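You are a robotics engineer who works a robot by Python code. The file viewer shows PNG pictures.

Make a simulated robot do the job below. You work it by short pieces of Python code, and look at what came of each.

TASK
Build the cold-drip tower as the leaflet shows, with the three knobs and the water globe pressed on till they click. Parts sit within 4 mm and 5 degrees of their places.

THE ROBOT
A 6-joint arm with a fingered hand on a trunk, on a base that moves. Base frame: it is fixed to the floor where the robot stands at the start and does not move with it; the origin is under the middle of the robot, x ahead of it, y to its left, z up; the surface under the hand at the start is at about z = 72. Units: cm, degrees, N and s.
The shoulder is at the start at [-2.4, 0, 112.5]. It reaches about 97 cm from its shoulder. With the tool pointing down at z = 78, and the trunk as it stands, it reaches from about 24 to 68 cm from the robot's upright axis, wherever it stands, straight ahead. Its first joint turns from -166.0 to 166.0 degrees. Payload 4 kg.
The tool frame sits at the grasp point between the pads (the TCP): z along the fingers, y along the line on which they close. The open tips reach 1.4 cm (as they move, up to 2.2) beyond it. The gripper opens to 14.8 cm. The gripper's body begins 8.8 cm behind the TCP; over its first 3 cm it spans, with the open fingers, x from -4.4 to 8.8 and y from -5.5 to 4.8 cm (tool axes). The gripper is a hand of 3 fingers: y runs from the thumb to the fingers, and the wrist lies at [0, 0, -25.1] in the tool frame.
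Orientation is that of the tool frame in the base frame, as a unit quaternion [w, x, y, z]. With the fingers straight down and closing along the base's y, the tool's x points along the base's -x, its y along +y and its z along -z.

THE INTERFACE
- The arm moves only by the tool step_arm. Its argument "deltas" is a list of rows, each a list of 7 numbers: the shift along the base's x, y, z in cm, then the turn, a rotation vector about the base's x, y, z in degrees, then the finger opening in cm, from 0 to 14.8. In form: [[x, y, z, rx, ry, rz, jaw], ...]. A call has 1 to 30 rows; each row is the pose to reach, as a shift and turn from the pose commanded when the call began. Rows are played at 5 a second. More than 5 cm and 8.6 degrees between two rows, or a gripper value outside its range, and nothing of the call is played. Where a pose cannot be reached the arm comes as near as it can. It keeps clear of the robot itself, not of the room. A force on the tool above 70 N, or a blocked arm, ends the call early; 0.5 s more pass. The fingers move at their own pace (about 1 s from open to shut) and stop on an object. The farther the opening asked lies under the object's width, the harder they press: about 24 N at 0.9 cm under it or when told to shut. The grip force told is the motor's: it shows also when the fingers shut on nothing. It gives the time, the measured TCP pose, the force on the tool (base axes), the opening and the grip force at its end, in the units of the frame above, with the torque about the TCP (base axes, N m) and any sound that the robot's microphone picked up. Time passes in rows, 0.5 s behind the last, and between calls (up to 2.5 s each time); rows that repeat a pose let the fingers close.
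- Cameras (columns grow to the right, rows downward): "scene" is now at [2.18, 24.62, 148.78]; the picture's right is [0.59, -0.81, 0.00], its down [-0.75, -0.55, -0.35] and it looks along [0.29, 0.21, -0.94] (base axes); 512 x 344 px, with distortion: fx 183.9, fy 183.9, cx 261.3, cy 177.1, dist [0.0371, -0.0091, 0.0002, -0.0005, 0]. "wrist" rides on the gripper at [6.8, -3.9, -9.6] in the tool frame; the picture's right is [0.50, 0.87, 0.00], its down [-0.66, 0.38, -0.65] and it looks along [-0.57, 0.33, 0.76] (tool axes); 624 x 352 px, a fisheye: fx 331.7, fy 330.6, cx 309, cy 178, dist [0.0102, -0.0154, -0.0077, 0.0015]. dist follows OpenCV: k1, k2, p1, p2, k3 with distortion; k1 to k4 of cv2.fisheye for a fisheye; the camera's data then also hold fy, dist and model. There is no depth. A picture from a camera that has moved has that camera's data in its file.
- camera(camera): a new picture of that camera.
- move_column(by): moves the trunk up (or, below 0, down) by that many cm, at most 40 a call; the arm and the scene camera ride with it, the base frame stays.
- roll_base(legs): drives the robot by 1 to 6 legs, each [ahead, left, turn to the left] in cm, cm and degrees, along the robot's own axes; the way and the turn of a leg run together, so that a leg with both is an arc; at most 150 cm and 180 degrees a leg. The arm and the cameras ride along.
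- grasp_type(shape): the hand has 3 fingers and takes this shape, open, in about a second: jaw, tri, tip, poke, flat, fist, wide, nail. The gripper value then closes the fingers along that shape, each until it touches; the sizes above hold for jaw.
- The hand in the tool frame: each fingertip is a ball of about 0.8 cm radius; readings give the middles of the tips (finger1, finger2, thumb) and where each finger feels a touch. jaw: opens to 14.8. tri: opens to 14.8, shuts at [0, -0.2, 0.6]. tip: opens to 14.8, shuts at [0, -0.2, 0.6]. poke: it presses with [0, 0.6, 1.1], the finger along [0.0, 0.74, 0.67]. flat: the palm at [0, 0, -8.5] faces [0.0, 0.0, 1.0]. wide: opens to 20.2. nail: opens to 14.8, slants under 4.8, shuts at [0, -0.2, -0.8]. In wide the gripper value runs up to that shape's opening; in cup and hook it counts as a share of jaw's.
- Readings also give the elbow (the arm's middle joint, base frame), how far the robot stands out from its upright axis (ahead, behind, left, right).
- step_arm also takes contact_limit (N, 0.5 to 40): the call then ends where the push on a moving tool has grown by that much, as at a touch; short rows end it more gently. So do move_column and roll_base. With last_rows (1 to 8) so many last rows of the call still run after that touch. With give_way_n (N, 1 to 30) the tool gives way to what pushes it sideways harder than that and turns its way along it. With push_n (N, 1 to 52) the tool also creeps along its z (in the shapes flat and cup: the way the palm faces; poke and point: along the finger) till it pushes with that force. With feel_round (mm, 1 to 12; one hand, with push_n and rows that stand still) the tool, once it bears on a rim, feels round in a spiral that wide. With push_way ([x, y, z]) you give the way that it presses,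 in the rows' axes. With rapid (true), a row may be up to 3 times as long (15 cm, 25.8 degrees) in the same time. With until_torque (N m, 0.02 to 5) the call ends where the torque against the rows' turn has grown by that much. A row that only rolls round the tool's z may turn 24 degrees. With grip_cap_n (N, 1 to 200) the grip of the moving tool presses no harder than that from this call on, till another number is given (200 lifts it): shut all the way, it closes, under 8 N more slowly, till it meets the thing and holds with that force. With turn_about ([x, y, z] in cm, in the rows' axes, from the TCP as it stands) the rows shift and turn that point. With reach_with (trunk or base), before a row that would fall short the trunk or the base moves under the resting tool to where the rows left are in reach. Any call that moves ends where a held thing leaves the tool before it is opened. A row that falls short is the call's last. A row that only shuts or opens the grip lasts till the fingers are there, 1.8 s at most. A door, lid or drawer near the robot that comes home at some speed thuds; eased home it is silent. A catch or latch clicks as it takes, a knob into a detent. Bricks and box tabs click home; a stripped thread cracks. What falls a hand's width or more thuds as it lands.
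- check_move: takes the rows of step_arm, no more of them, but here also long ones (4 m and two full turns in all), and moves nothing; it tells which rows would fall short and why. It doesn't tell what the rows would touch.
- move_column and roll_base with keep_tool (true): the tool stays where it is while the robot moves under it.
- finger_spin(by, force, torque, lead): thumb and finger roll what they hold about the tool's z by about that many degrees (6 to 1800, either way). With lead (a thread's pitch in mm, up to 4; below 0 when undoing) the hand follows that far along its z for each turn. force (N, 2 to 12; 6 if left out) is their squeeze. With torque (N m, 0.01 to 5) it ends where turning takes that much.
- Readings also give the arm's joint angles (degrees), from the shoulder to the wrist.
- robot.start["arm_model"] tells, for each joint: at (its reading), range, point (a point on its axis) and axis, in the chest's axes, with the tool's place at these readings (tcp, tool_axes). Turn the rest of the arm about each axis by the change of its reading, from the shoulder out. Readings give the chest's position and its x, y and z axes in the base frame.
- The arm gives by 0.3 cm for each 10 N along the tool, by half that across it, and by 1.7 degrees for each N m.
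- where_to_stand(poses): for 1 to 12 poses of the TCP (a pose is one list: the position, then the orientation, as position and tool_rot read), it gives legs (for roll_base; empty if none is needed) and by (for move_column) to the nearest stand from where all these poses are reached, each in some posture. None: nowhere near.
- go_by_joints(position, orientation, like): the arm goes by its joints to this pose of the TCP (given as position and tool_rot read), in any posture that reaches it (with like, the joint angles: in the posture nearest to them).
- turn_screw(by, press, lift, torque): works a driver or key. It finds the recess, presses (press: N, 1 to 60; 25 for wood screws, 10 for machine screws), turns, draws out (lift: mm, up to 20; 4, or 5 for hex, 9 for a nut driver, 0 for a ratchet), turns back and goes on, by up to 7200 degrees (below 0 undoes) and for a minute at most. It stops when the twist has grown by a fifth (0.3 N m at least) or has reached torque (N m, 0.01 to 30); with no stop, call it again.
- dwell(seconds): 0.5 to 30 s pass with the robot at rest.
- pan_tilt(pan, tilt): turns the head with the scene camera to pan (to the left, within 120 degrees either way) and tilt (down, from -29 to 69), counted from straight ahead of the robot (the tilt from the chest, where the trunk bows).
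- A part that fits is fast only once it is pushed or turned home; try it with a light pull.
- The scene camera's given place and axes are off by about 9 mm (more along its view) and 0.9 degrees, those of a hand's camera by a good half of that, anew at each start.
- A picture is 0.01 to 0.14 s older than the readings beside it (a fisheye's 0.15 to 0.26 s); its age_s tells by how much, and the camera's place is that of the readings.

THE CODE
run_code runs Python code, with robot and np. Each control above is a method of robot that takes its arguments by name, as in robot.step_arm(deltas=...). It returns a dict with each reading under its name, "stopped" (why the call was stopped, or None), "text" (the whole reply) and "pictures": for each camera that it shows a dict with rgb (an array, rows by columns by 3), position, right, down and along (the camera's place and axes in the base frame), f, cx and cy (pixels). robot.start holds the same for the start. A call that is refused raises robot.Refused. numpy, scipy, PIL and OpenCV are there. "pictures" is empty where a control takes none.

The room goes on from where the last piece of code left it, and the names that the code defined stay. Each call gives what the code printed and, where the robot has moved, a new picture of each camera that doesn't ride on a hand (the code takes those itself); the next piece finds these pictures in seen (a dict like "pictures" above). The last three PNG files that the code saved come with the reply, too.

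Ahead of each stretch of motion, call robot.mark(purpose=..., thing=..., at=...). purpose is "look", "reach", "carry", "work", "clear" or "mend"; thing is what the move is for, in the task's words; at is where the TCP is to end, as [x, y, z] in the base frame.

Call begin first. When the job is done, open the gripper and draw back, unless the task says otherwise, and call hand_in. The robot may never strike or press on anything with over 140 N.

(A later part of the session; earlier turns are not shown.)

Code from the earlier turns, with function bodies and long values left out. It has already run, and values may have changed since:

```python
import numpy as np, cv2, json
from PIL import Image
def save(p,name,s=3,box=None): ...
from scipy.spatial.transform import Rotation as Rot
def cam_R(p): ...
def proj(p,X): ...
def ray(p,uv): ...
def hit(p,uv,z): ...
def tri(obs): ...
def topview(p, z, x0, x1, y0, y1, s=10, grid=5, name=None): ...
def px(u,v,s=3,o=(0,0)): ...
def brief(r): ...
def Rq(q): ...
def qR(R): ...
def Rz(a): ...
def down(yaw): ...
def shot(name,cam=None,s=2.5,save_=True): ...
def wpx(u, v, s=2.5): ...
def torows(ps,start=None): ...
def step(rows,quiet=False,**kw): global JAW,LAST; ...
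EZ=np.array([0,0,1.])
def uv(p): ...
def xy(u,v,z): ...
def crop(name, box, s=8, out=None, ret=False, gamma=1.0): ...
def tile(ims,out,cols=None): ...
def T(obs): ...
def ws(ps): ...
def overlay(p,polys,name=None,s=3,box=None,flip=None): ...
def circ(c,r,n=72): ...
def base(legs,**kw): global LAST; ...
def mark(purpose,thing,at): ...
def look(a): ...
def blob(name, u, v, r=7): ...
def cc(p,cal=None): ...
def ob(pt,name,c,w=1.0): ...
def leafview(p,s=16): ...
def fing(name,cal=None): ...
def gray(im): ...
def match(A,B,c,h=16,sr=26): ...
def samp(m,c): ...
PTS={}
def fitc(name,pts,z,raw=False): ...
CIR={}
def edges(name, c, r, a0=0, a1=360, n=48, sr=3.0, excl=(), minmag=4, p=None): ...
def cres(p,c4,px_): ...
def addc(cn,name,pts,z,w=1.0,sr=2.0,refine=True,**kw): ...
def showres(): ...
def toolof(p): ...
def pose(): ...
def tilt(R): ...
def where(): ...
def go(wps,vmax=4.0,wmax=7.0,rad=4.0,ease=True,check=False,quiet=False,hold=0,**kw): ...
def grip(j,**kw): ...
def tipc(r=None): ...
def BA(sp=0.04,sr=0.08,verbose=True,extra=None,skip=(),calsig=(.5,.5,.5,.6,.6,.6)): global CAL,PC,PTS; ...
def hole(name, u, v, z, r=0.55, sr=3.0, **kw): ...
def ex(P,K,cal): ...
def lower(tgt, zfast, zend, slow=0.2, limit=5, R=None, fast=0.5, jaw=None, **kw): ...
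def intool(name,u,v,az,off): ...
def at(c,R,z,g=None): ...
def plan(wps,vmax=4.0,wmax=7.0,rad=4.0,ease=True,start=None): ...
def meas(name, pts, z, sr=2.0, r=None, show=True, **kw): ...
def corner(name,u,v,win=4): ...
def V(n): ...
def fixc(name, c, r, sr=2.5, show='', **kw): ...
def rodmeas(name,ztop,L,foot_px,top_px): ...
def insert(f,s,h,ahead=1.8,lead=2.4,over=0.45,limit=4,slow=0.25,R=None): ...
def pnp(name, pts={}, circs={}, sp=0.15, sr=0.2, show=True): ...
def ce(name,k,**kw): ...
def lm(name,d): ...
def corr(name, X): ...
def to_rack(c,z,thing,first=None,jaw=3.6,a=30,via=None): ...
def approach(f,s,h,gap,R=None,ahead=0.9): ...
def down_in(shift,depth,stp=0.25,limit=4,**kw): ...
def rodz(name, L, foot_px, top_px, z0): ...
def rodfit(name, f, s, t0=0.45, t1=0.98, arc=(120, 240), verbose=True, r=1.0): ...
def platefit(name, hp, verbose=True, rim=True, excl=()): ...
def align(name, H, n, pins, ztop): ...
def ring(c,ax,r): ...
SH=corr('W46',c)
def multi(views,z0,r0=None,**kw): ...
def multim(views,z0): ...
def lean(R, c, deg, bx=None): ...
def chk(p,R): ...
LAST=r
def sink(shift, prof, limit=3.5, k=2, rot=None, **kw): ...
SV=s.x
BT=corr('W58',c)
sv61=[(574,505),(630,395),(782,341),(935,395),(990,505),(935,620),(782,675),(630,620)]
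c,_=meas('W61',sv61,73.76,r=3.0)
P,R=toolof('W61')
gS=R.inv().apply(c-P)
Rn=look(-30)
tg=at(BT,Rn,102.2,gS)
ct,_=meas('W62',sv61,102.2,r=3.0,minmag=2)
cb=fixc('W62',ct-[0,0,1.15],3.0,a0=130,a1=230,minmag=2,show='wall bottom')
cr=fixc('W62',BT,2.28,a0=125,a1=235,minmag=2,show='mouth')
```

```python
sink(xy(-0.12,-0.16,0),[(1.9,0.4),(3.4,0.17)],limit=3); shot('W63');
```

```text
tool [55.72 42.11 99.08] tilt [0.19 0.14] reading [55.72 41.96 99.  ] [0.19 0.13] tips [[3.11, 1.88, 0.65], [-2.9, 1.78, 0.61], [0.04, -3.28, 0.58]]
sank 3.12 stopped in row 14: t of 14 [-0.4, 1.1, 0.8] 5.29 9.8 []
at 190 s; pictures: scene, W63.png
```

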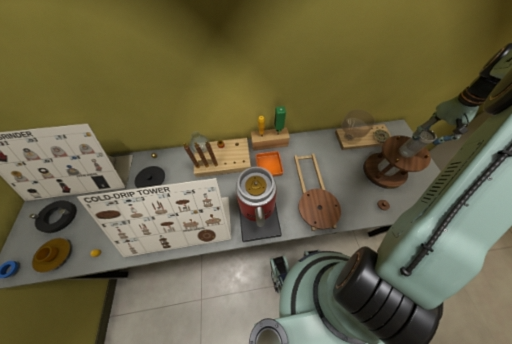

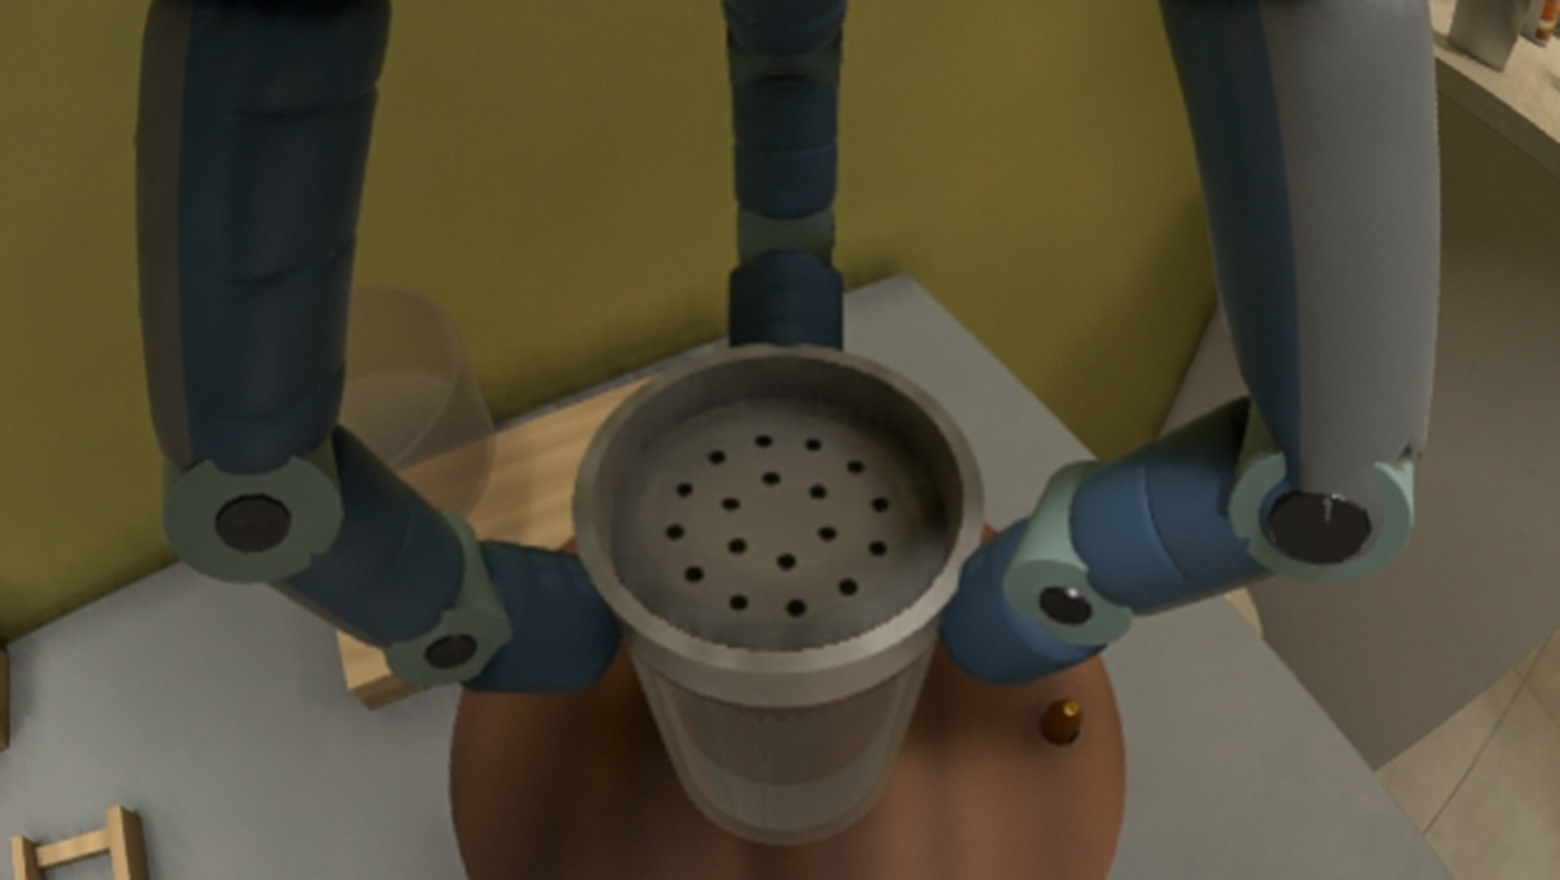

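```python
p,R=pose()
mark('clear','sieve dish',p+[0,0,6])
grip(7.6,quiet=True)
go([(p+[0,0,6],look(-25),7.0)],hold=1,quiet=True); shot('W64')
def to_rack(c,z,thing,via=None,jaw=3.6,a=30,ln=0):
    R=lean(look(a),c,ln); tg=np.r_[c[:2],z-0.6]-R.apply([0,0.03,0.6])
    mark('reach',thing,tg)
    w=(via or [])+[(xy(uv(c)[0]+12,55,z+12),Rz(-6)*R,jaw),(tg+[0,0,8.5],R,jaw),(tg+[0,0,4.5],R,jaw),(tg,R,jaw)]
    go(w,vmax=4.3,rad=3.5,hold=1,quiet=True); where()
to_rack(xy(-25.12,57.27,0),89.9,'upper rod',via=[(xy(40,46,106),look(-15),4)]); shot('W65');
```

```text
tool [-25.11  57.26  90.01] tilt [-0.1  -0.15] reading [-25.14  57.17  89.92] [-0.15 -0.05] tips [[2.28, 1.36, 0.66], [-2.31, 1.29, 0.63], [-0.02, -2.67, 0.58]]
at 198 s; pictures: scene, W64.png, W65.png
```

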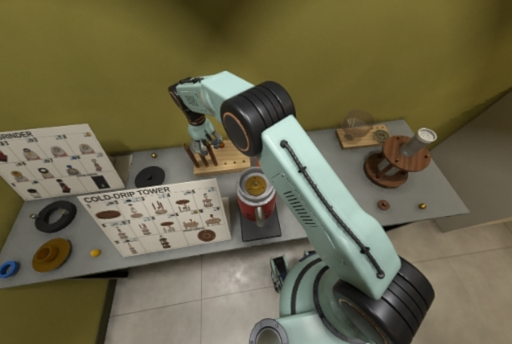

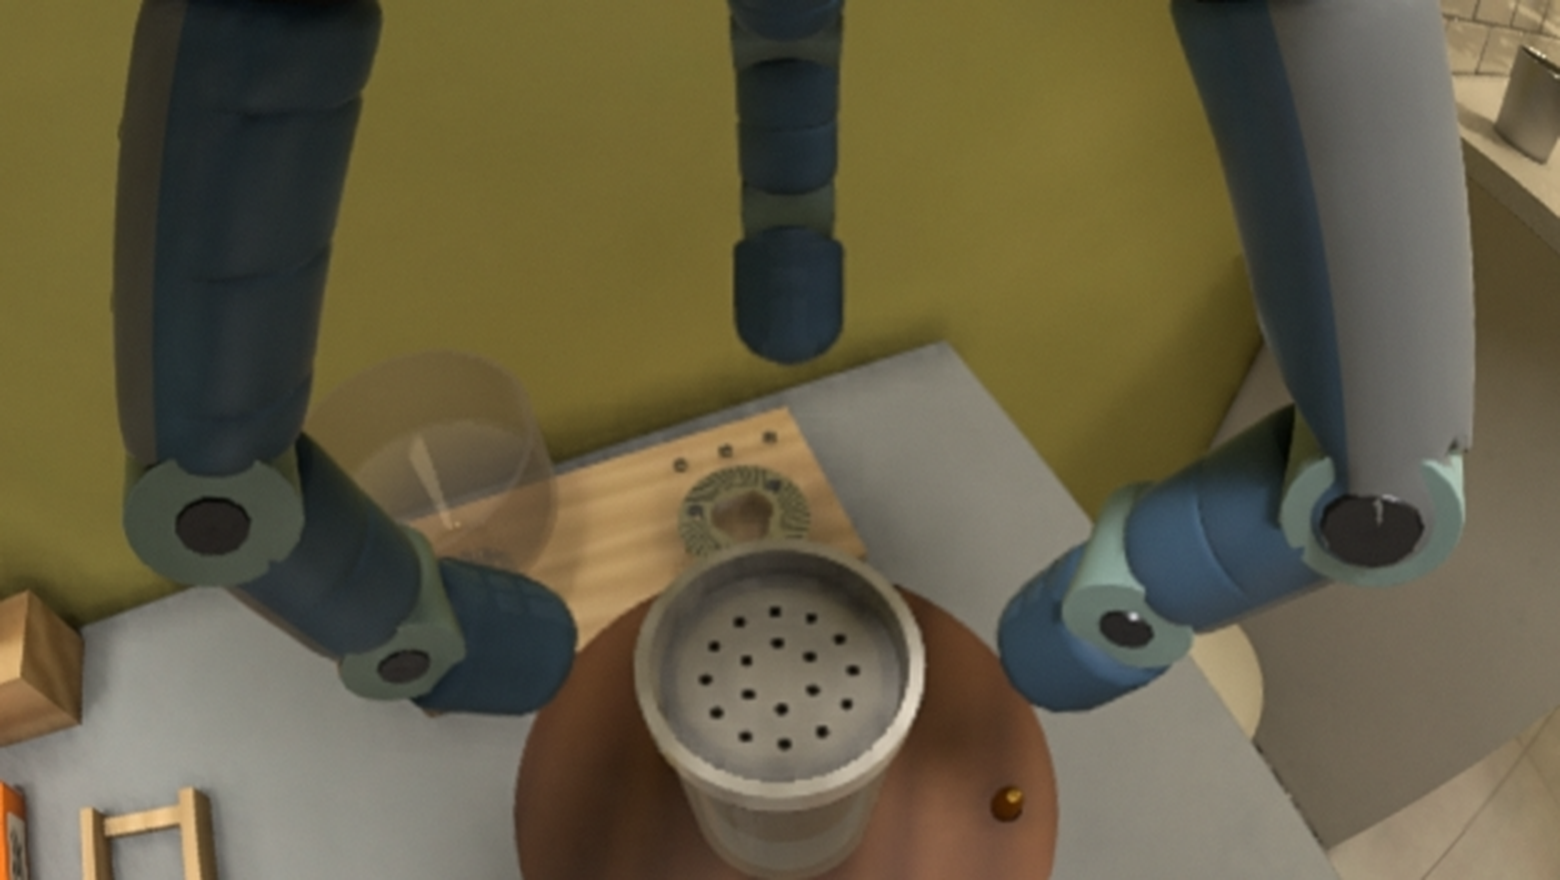

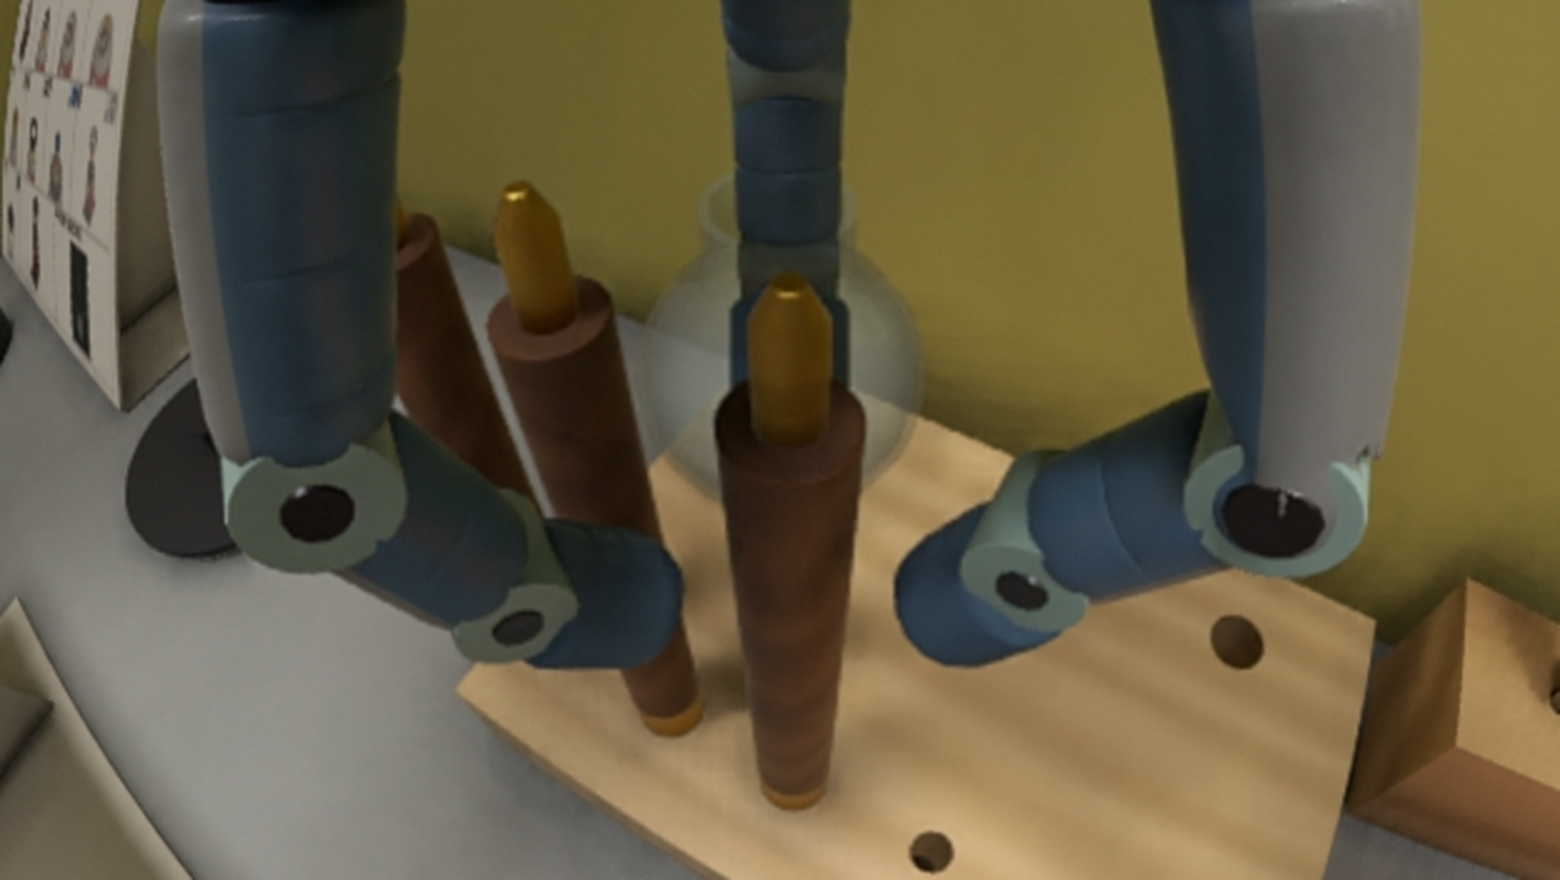

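```python
c,_=meas('W64',[(635,665),(678,577),(780,538),(882,577),(925,665),(882,757),(780,795),(678,757)],99.3,r=3.0,minmag=2)
ZT=rodz('W65',15.4,(793,779),(790,428),-1.35)
meas('W65',[(760,780),(770,802),(793,810),(816,802),(827,780)],75.95,a0=100,a1=260)
c5=fixc('W65',hit(cc('W65'),wpx(550,319),91.35),1.0,a0=45,a1=315,minmag=1.2,show='rod5 shoulder')
f5=fixc('W65',hit(cc('W65'),wpx(672,709),75.95),1.0,a0=100,a1=260,minmag=1.2,show='rod5 foot')
grip(0,grip_cap_n=20,quiet=True); P,R=where(); print(tipc(),LAST['grasp_force'])
pinB=np.r_[SH[:2]+(PTS['bB']-CIR['base']['x'][:3])[:2],88.27]; pinF=np.r_[SH[:2]+(PTS['bF']-CIR['base']['x'][:3])[:2],88.27]; pinR=np.r_[SH[:2]+(PTS['bR']-CIR['base']['x'][:3])[:2],88.27]
Rn=look(-30); tg=at(pinB,Rn,106.0,(0,0))
mark('carry','upper rod',at(pinB,Rn,102.3,(0,0)))
go([(P+[0,0,4.5],R)],vmax=2,ease='flow',quiet=True); print(LAST['contact_force'],LAST['grip_width']); shot('W66');
```

```text
circle W64 [55.63 42.25 99.01] r 3.0 n 47 err 0.26 in tool [-0.05  0.28  6.09]
shoulder z in tool -1.41 world 91.42
circle W65 [-25.07  57.28  75.95] r 0.997 n 48 err 0.1 in tool [-0.05 -0.07 14.06]
rod5 shoulder W65 [-29.48  57.44  91.35] n 48 err 0.39 in tool [-0.15  4.37 -1.33]
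rod5 foot W65 [-29.38  57.39  75.95] n 48 err 0.12 in tool [-0.14  4.24 14.07]
tool [-25.29  57.39  89.82] tilt [-0.02 -0.16] reading [-25.07  57.15  89.89] [-0.05 -0.1 ] tips [[1.31, 0.83, 0.61], [-1.33, 0.83, 0.55], [0.02, -1.42, 0.47]]
(array([-0.01      ,  0.092     ,  0.54333333]), np.float64(0.7122975897620152)) 20.5
[-0.8, -0.7, -1.2] 1.56
at 201 s; pictures: scene, W66.png
```

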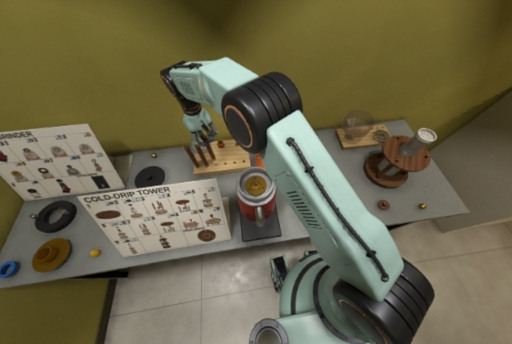

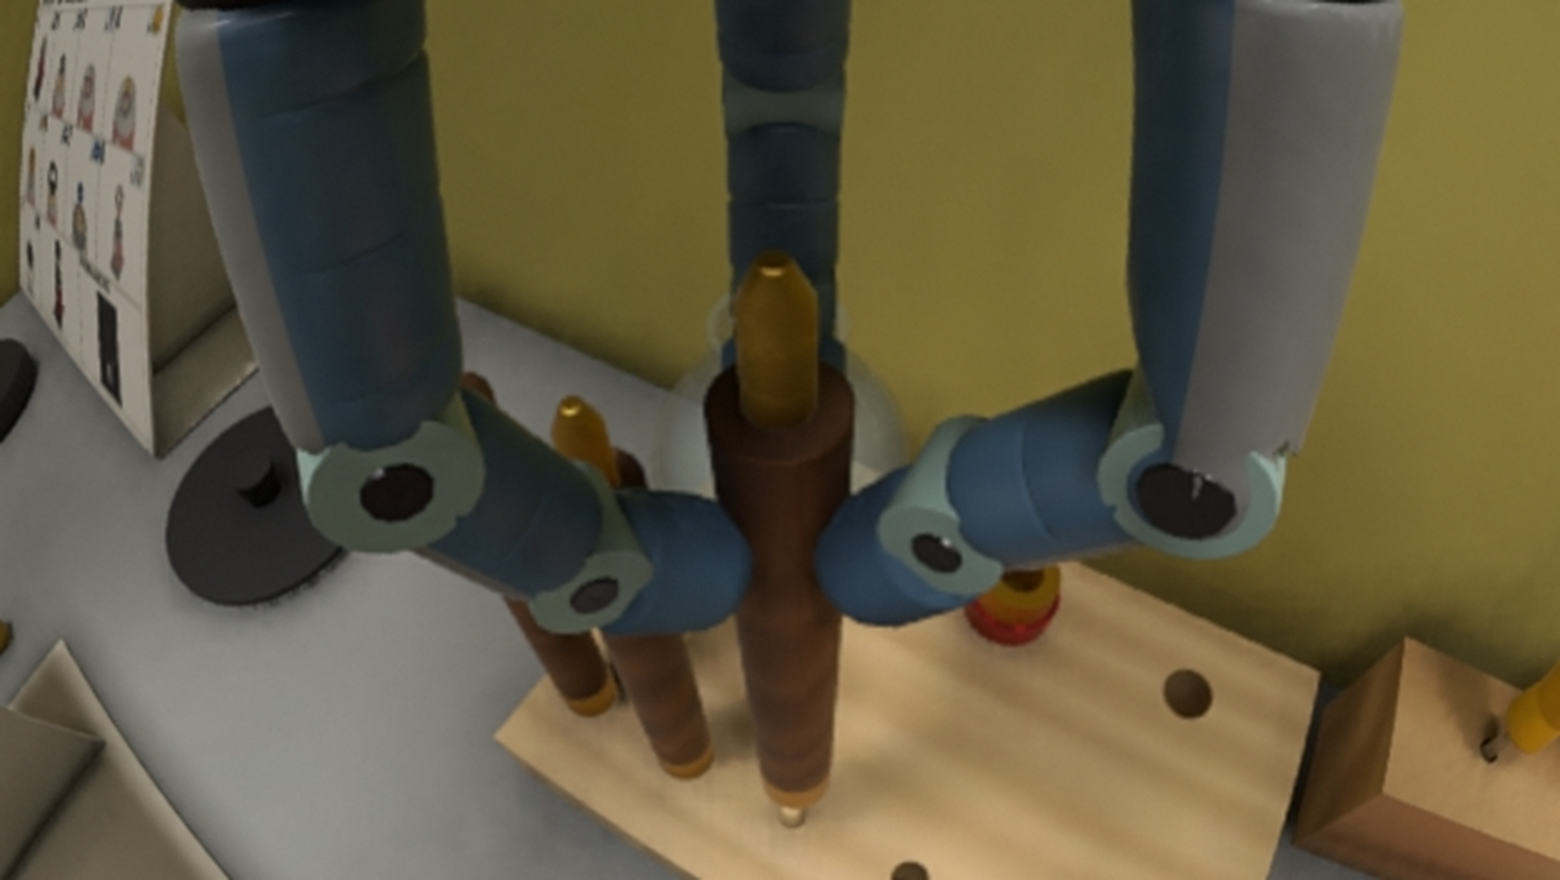

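```python
go([(xy(-12,55,100),look(22)),(xy(42,51,107.5),look(-22)),(tg+[0,0,1],Rn),(tg,Rn)],vmax=4.3,rad=5,hold=1); where(); print(tipc()); shot('W67');
```

```text
Traceback (most recent call last):
  File "code86", line 2, in <module>
    go([(xy(-12,55,100),look(22)),(xy(42,51,107.5),look(-22)),(tg+[0,0,1],Rn),(tg,Rn)],vmax=4.3,rad=5,hold=1); where(); print(tipc()); shot('W67');
    ~~^^^^^^^^^^^^^^^^^^^^^^^^^^^^^^^^^^^^^^^^^^^^^^^^^^^^^^^^^^^^^^^^^^^^^^^^^^^^^^^^^^^^^^^^^^^^^^^^^^^^^^^
  File "code21", line 22, in go
    r=step(torows(ps[:n],st),quiet=quiet or len(ps)>n,**kw); st=ps[n-1][:2]; ps=ps[n:]
  File "code6", line 59, in step
    r=robot.step_arm(deltas=[[float(x) for x in row] for row in rows],**kw); LAST=r; JAW=float(rows[-1][6])
Refused: row 20 steps farther than a row can; nothing moved
at 201 s; pictures: scene
```

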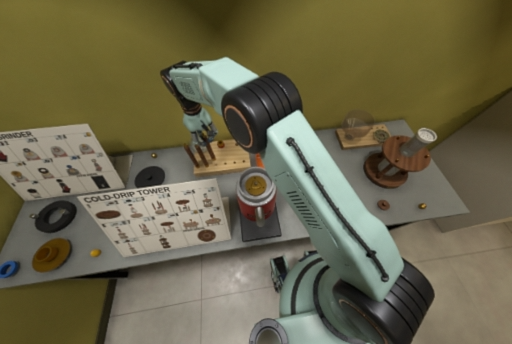

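```python
_plan0=plan
def plan(wps,vmax=4.0,wmax=7.0,rad=4.0,ease=True,start=None):
    start=start or pose()
    for k in range(10):
        ps=_plan0(wps,vmax,wmax,rad,ease,start); P_=np.array([start[0]]+[q[0] for q in ps])
        if np.linalg.norm(np.diff(P_,axis=0),axis=1).max()<4.85: break
        vmax*=0.93
    return ps
go([(xy(-12,55,100),look(22)),(xy(45,50.5,108.5),look(-24)),(tg,Rn)],vmax=4.3,rad=5,hold=1); where(); print(tipc()); shot('W67');
```

```text
{'t': 206.1, 'stopped': None, 'position': [74.14, 5.74, 105.83], 'tool_rot': [0.001, 0.061, 0.998, 0.001], 'contact_force': [0.1, -0.4, -0.8], 'moment': [-0.03, -0.01, 0.01], 'grip_width': 1.54, 'grasp_force': 19.7}
  | touch: [[0.83, 0.5, 0.51], [-0.94, 0.57, 0.5], [-0.17, -0.95, 0.51]]
  | joint angles: [45.9, 47.9, 0.0, 44.6, 5.6, 82.1, -75.9]
  | joints allow a turn about the tool's z of: [240.0, -90.0]
  | robot x, y, heading: [9.12, -3.48, 53.7]
tool [ 55.62  49.51 105.94] tilt [-0.11  0.07] reading [ 55.58  49.4  105.83] [0.03 0.16] tips [[1.3, 0.7, 0.46], [-1.44, 0.9, 0.49], [0.02, -1.42, 0.47]]
(array([-0.1202836 ,  0.11111463,  0.47333333]), np.float64(0.7375277219057204))
at 206 s; pictures: scene, W67.png
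```

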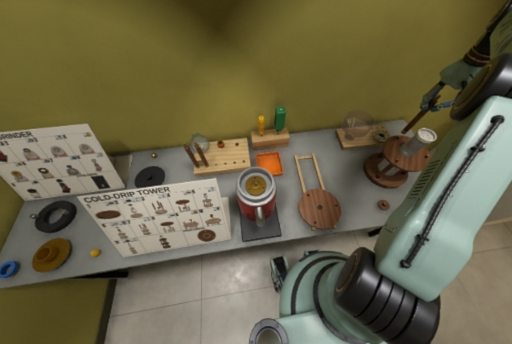

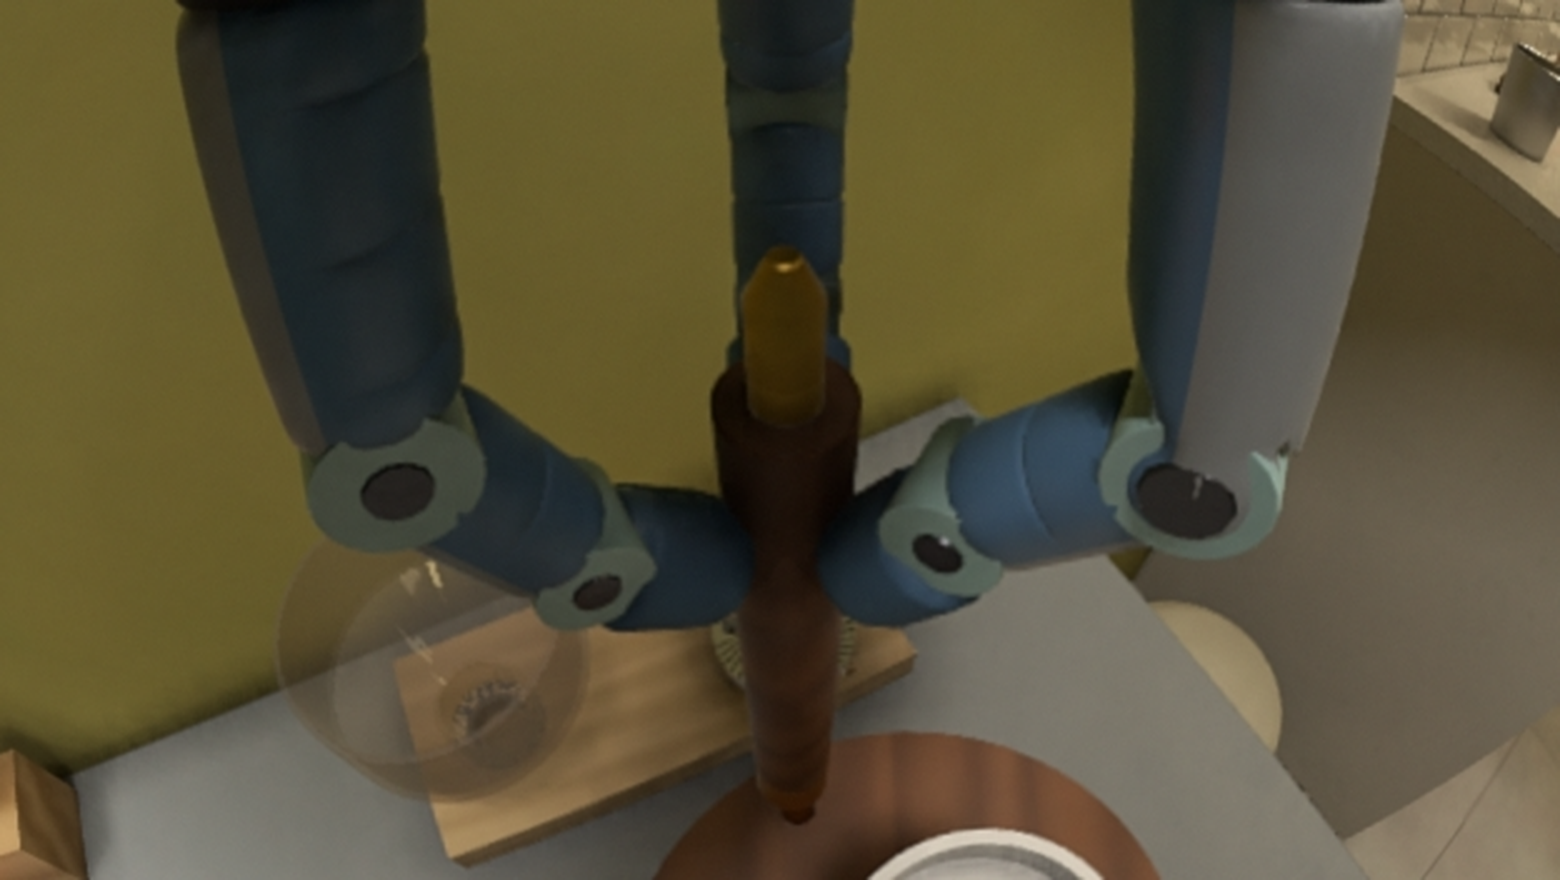

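```python
def enh(name,box,polys=(),s=14):
    a=crop(name,box,s).astype(float); lo=np.percentile(a,1,axis=(0,1)); hi=np.percentile(a,99,axis=(0,1)); a=np.clip((a-lo)/(hi-lo),0,1)**0.8*255; a=np.ascontiguousarray(a.astype(np.uint8)); b=a.copy()
    b0=np.array([round(box[0]/2.5),round(box[1]/2.5)])
    for P_,col in polys:
        q=(np.array([623,351])-proj(cc(name),P_)-b0+0.5)*s-0.5
        if len(q)==1: cv2.drawMarker(b,tuple(int(round(x)) for x in q[0]),col,cv2.MARKER_CROSS,14,1)
        else: cv2.polylines(b,[np.round(q*16).astype(np.int32)],False,col,1,cv2.LINE_AA,4)
    return np.hstack([a,b])
def show(im,name='a.png'): Image.fromarray(im).save(name)
f,s=rodmeas('W67',ZT,15.4,(792,775),(786,405))
cs=fixc('W67',SH,8.974,n=180,excl=[(740,600,845,790)],show='shelf')
h=fixc('W67',pinB,0.54,a0=110,a1=250,sr=2.5,minmag=1.5,show='pin base')
print(uv(pinB))
show(enh('W67',(730,720,860,850),[(circ(f,1),(0,255,0)),(circ(h,.54),(255,255,0))]))
```

```text
foot W67 [55.63 49.54 91.95] n 47 err 0.26 in tool [-3.000e-02 -1.000e-02  1.399e+01]
shoulder W67 [ 55.77  49.84 107.35] n 45 err 0.76 in tool [-0.29  0.2  -1.41]
lean of foot (u,v) deg [-0.54 -1.1 ]
shelf W67 [55.78 42.27 88.27] n 53 err 0.11 in tool [ 3.49 -6.37 17.66]
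pin base W67 [55.8  49.47 88.27] n 48 err 0.06 in tool [-0.15 -0.17 17.67]
[55.77 49.56 88.27]
at 206 s; pictures: a.png
```

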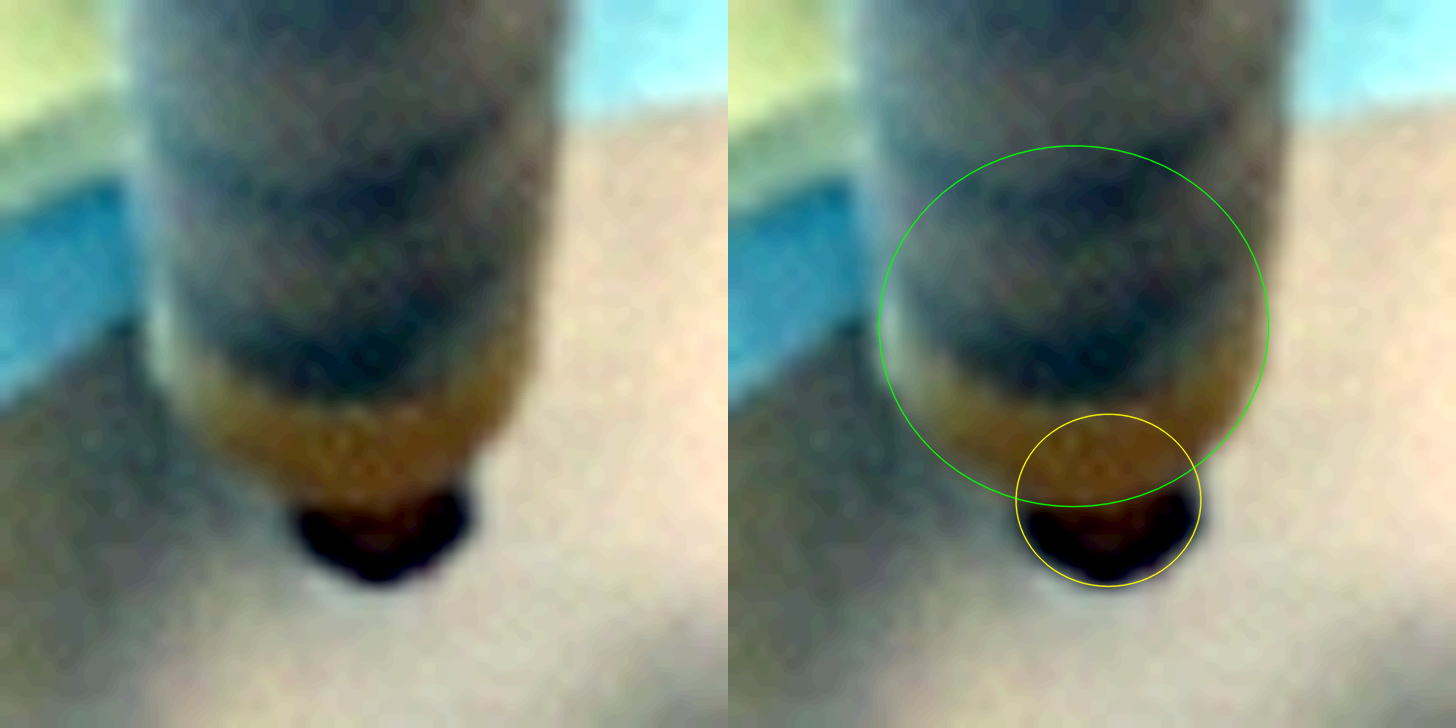

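```python
def right_and_sink(f,s,h,prof,limit=4,gain=1.0,k=3,**kw):
    p,R=pose(); d=(s-f)/np.linalg.norm(s-f); rv=np.cross(d,EZ)*gain; Rr=Rot.from_rotvec(rv)
    pn=np.r_[h[:2],f[2]]+Rr.apply(p-f); print('shift',uv(pn-p),'rot',np.round(np.degrees(rv),2),'expect sink',round(f[2]-h[2],2))
    return sink(pn-p,prof,limit=limit,k=k,rot=np.degrees(rv),**kw)
right_and_sink(f,s,h+xy(0,0.02,0),[(2.0,0.4),(4.4,0.22)]); shot('W68');
```

```text
shift [ 0.04 -0.32 -0.  ] rot [ 0.55 -1.1   0.  ] expect sink 3.68
tool [ 55.59  49.21 102.11] tilt [0.58 1.04] reading [ 55.7   49.23 102.07] [0.54 1.05] tips [[1.3, 0.7, 0.46], [-1.3, 0.78, 0.5], [0.02, -1.42, 0.47]]
sank 3.84 stopped in row 16: t of 16 [-0.7, -0.3, 1.6] 1.59 19.4 []
at 210 s; pictures: scene, W68.png
```

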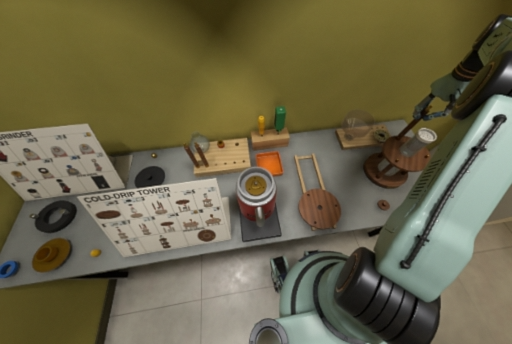

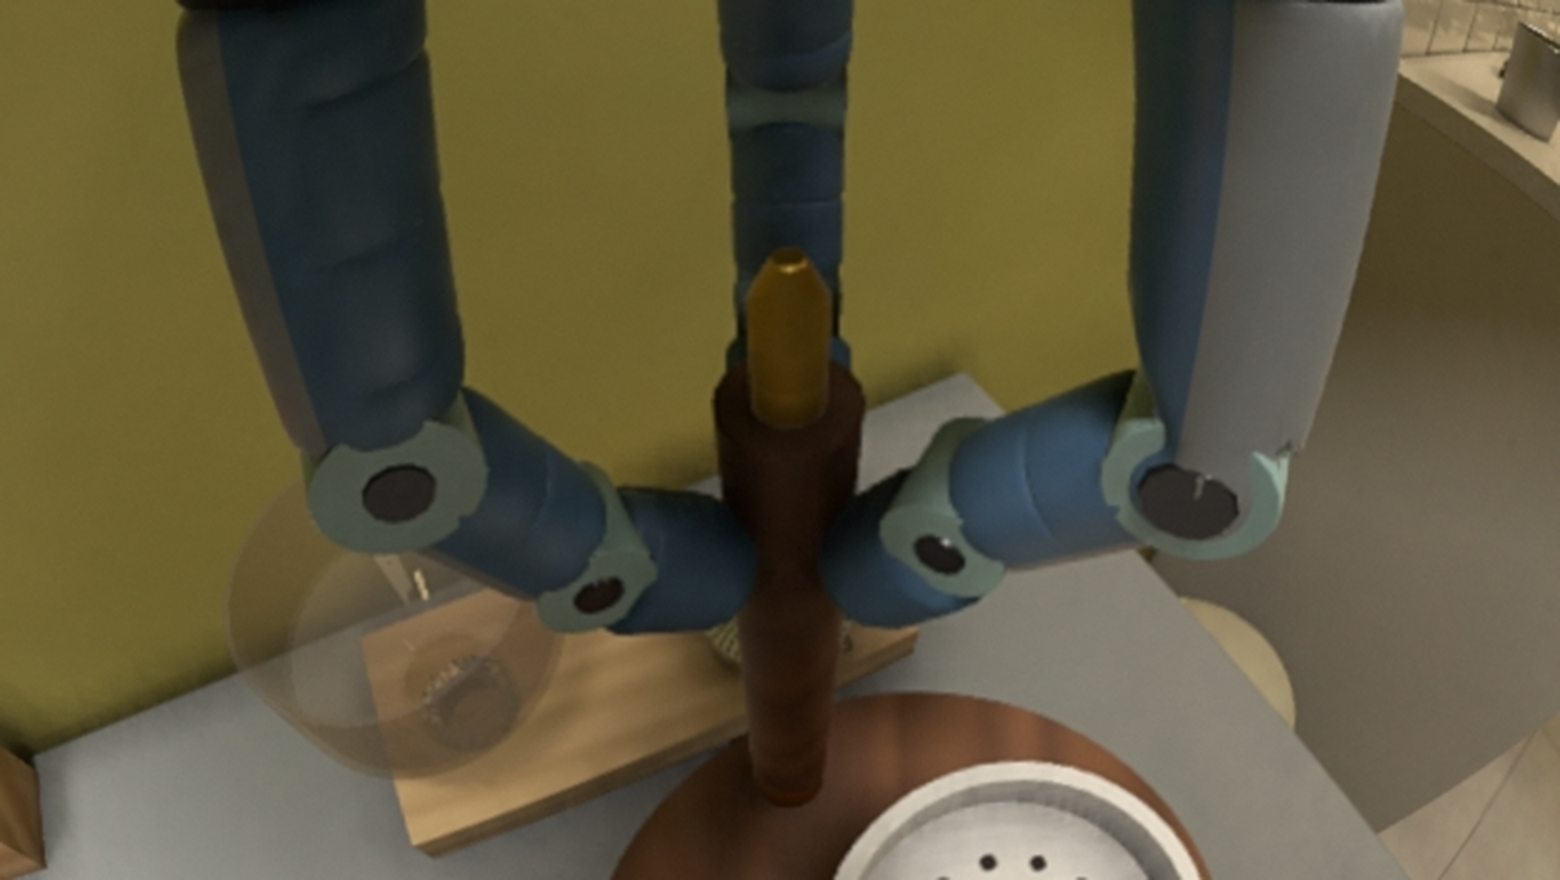

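```python
p,R=pose()
mark('clear','upper rod',p+[0,0,7.5])
grip(3.6,quiet=True)
go([(p+[0,0,7.3],R,3.6)],hold=1,quiet=True); shot('W69')
to_rack((c5+f5)/2,89.9,'upper rod',via=[(xy(42,50,110),look(-20),3.6)]); shot('W70');
```

```text
tool [-29.35  57.27  89.91] tilt [-0.52 -0.04] reading [-29.41  57.26  89.98] [-0.56 -0.1 ] tips [[2.28, 1.27, 0.57], [-2.31, 1.24, 0.61], [0.02, -2.63, 0.58]]
at 218 s; pictures: scene, W69.png, W70.png
```

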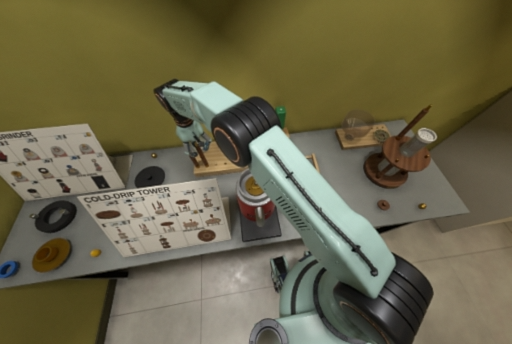

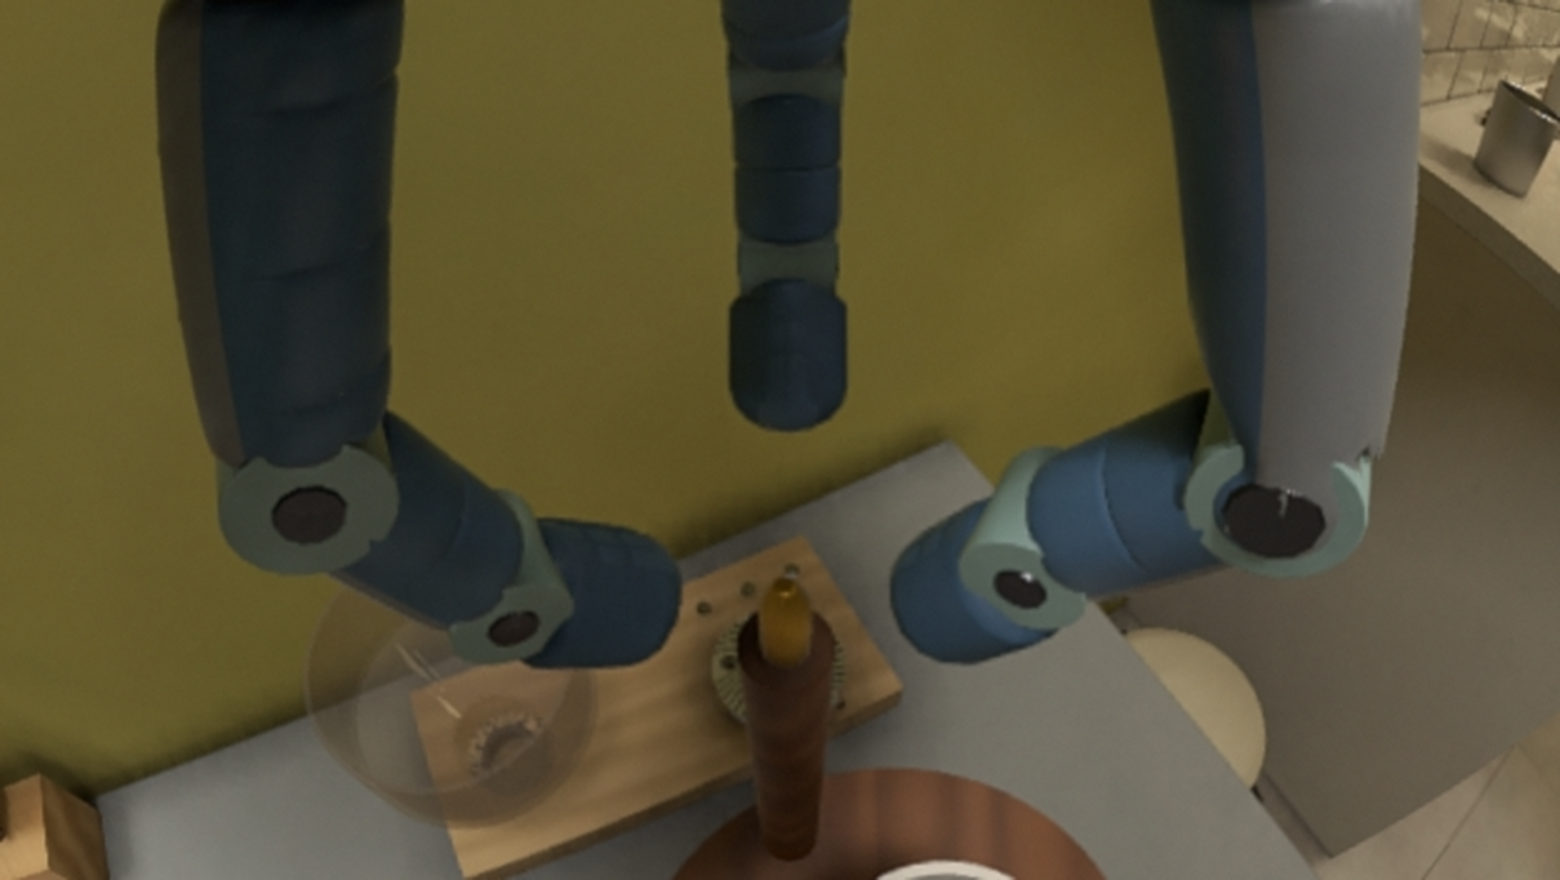

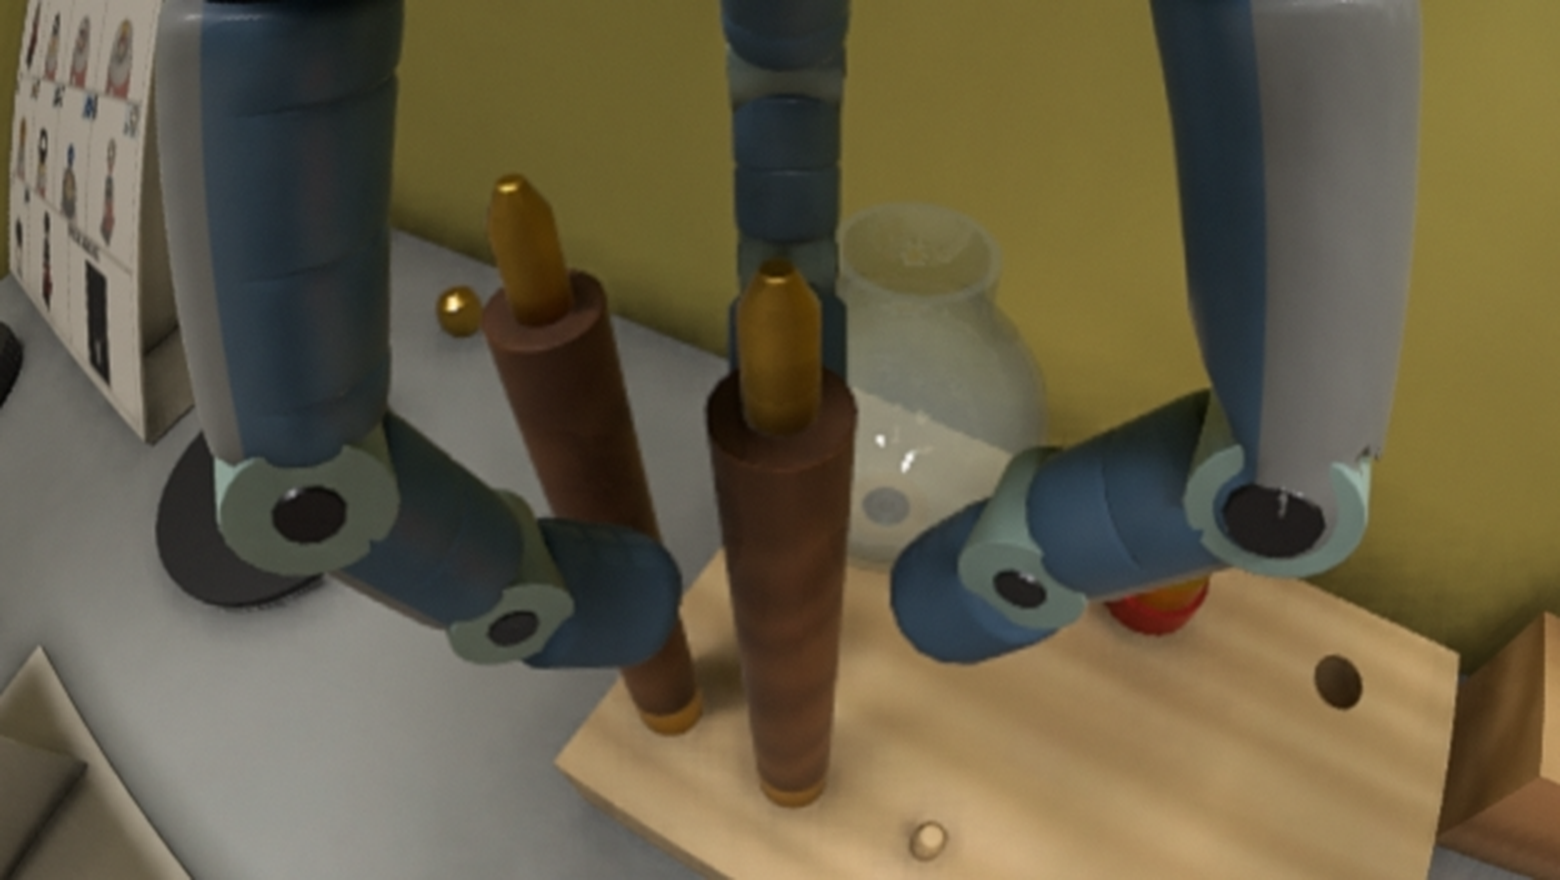

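```python
ZT=rodz('W70',15.4,(793,777),(782,418),-1.45)
c6=fixc('W70',hit(cc('W70'),wpx(544,311),91.35),1.0,a0=45,a1=315,minmag=1.2,show='rod6 shoulder')
f6=fixc('W70',hit(cc('W70'),wpx(671,708),75.95),1.0,a0=100,a1=260,minmag=1.2,show='rod6 foot')
grip(0,grip_cap_n=20,quiet=True); P,R=where(); print(tipc(),LAST['grasp_force'])
Rn=look(-30); tg=at(pinR,Rn,106.0,(0,0))
mark('carry','upper rod',at(pinR,Rn,102.2,(0,0)))
go([(P+[0,0,2.2],R),(P+[0,0,6.5],R),(xy(-12,55,101),look(22)),(xy(44,34,108),look(-22)),(xy(60,33,108),Rn),(tg,Rn)],vmax=4.3,rad=4,hold=1); where(); print(tipc()); shot('W71');
```

```text
shoulder z in tool -1.45 world 91.37
rod6 shoulder W70 [-33.86  57.48  91.35] n 46 err 0.34 in tool [-0.19  4.52 -1.4 ]
rod6 foot W70 [-33.76  57.44  75.95] n 48 err 0.15 in tool [-0.16  4.28 14.  ]
tool [-29.35  57.27  89.9 ] tilt [-0.52 -0.02] reading [-29.41  57.26  89.97] [-0.56 -0.1 ] tips [[1.34, 0.78, 0.5], [-1.33, 0.75, 0.56], [0.02, -1.39, 0.52]]
(array([0.01245999, 0.10106121, 0.52666667]), np.float64(0.6910802704891181)) 19.7
{'t': 225.9, 'stopped': None, 'position': [72.76, -6.66, 106.0], 'tool_rot': [0.0, 0.062, 0.998, -0.004], 'contact_force': [0.6, 0.0, -0.9], 'moment': [0.0, 0.0, 0.0], 'grip_width': 1.78, 'grasp_force': 19.8}
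  | touch: [[0.77, 0.51, 0.49], [-0.98, 0.51, 0.54], [-0.05, -0.92, 0.53]]
  | joint angles: [56.8, 43.2, 0.0, 55.4, 6.0, 77.4, -87.2]
  | joints allow a turn about the tool's z of: [260.0, -80.0]
  | robot x, y, heading: [9.12, -3.48, 53.7]
tool [ 61.99  38.64 106.  ] tilt [ 0.13 -0.42] reading [ 61.98  38.69 106.  ] [ 0.25 -0.38] tips [[1.2, 0.66, 0.45], [-1.33, 0.75, 0.56], [0.02, -1.39, 0.52]]
(array([-0.08875536,  0.0372104 ,  0.51      ]), np.float64(0.6313480579630477))
at 226 s; pictures: scene, W71.png
```

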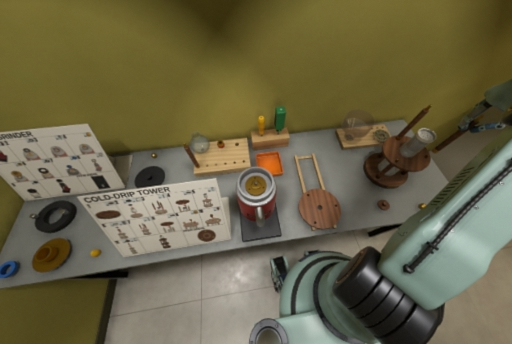

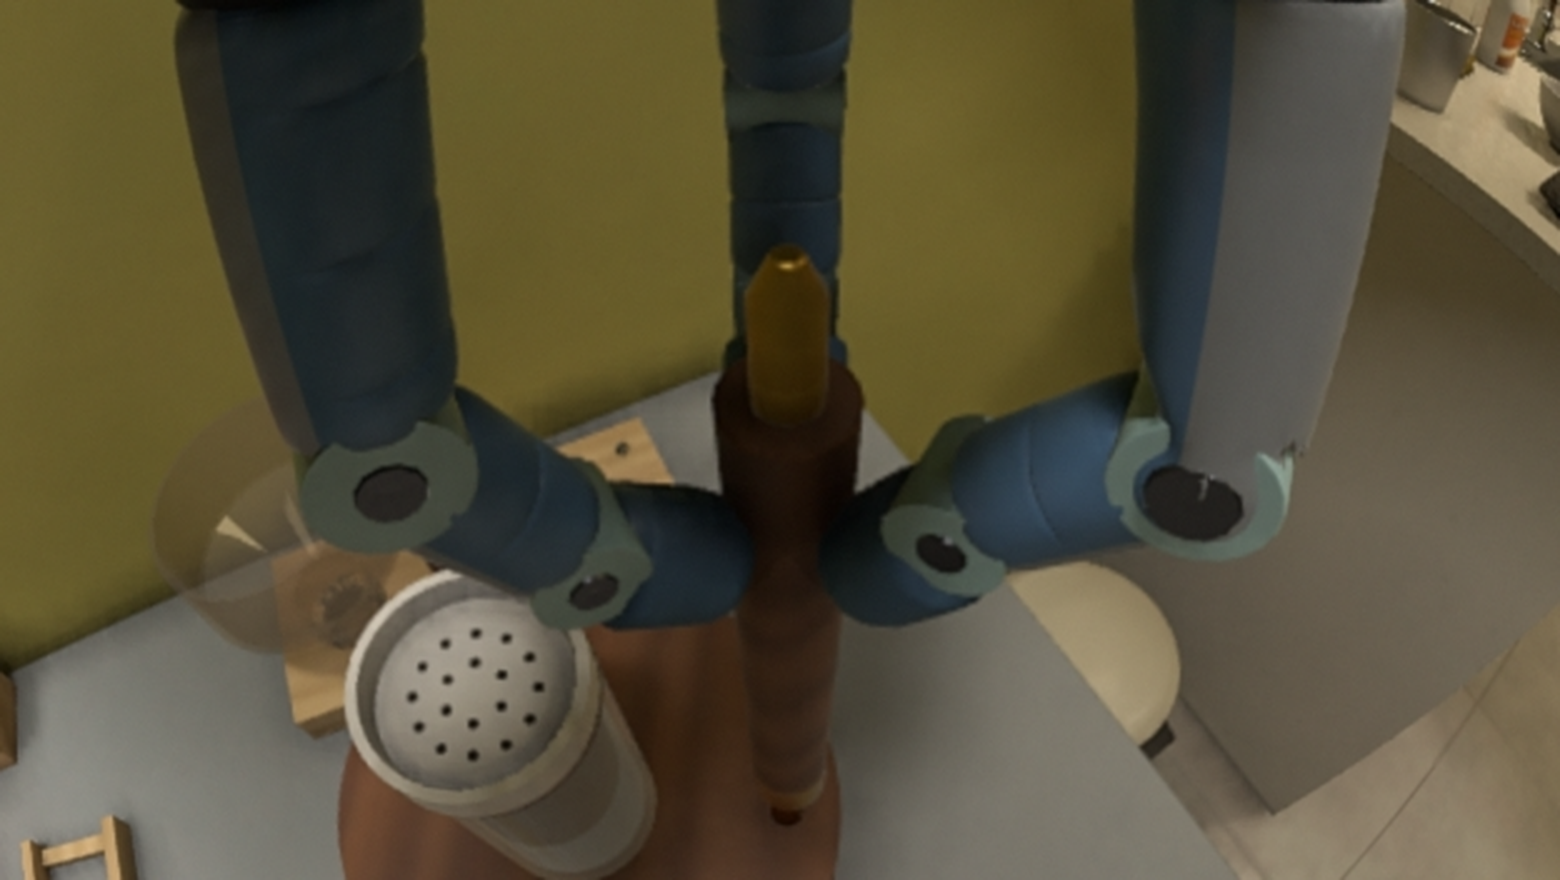

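```python
f,s=rodmeas('W71',ZT,15.4,(790,778),(788,402))
h=fixc('W71',pinR,0.54,a0=110,a1=250,sr=2.5,minmag=1.5,show='pin')
print(uv(f),uv(s),uv(h),uv(pinR))
import inspect
```

```text
foot W71 [62.01 38.56 92.05] n 48 err 0.23 in tool [ 0.    0.02 13.95]
shoulder W71 [ 62.15  38.93 107.45] n 43 err 0.53 in tool [-0.28  0.16 -1.46]
lean of foot (u,v) deg [-0.54 -1.39]
pin W71 [61.93 38.6  88.27] n 48 err 0.05 in tool [ 0.05  0.13 17.73]
[62.01 38.56 92.05] [ 62.15  38.93 107.45] [61.93 38.6  88.27] [61.96 38.76 88.27]
at 226 s; pictures: none, as the robot has not moved
```

```python
a=enh('W71',(730,720,860,850),[(circ(f,1.0),(255,0,0)),(circ(h,0.54),(0,255,0))])
b=enh('W71',(660,280,920,540),[(circ(s,1.0),(255,0,0))],s=7)
show(a,'a.png'); show(b,'b.png'); 
import os; print(os.path.exists('W71.png'))
show(np.array(Image.open('W71.png')),'c.png')
```

```text
True
at 226 s; pictures: a.png, b.png, c.png
```

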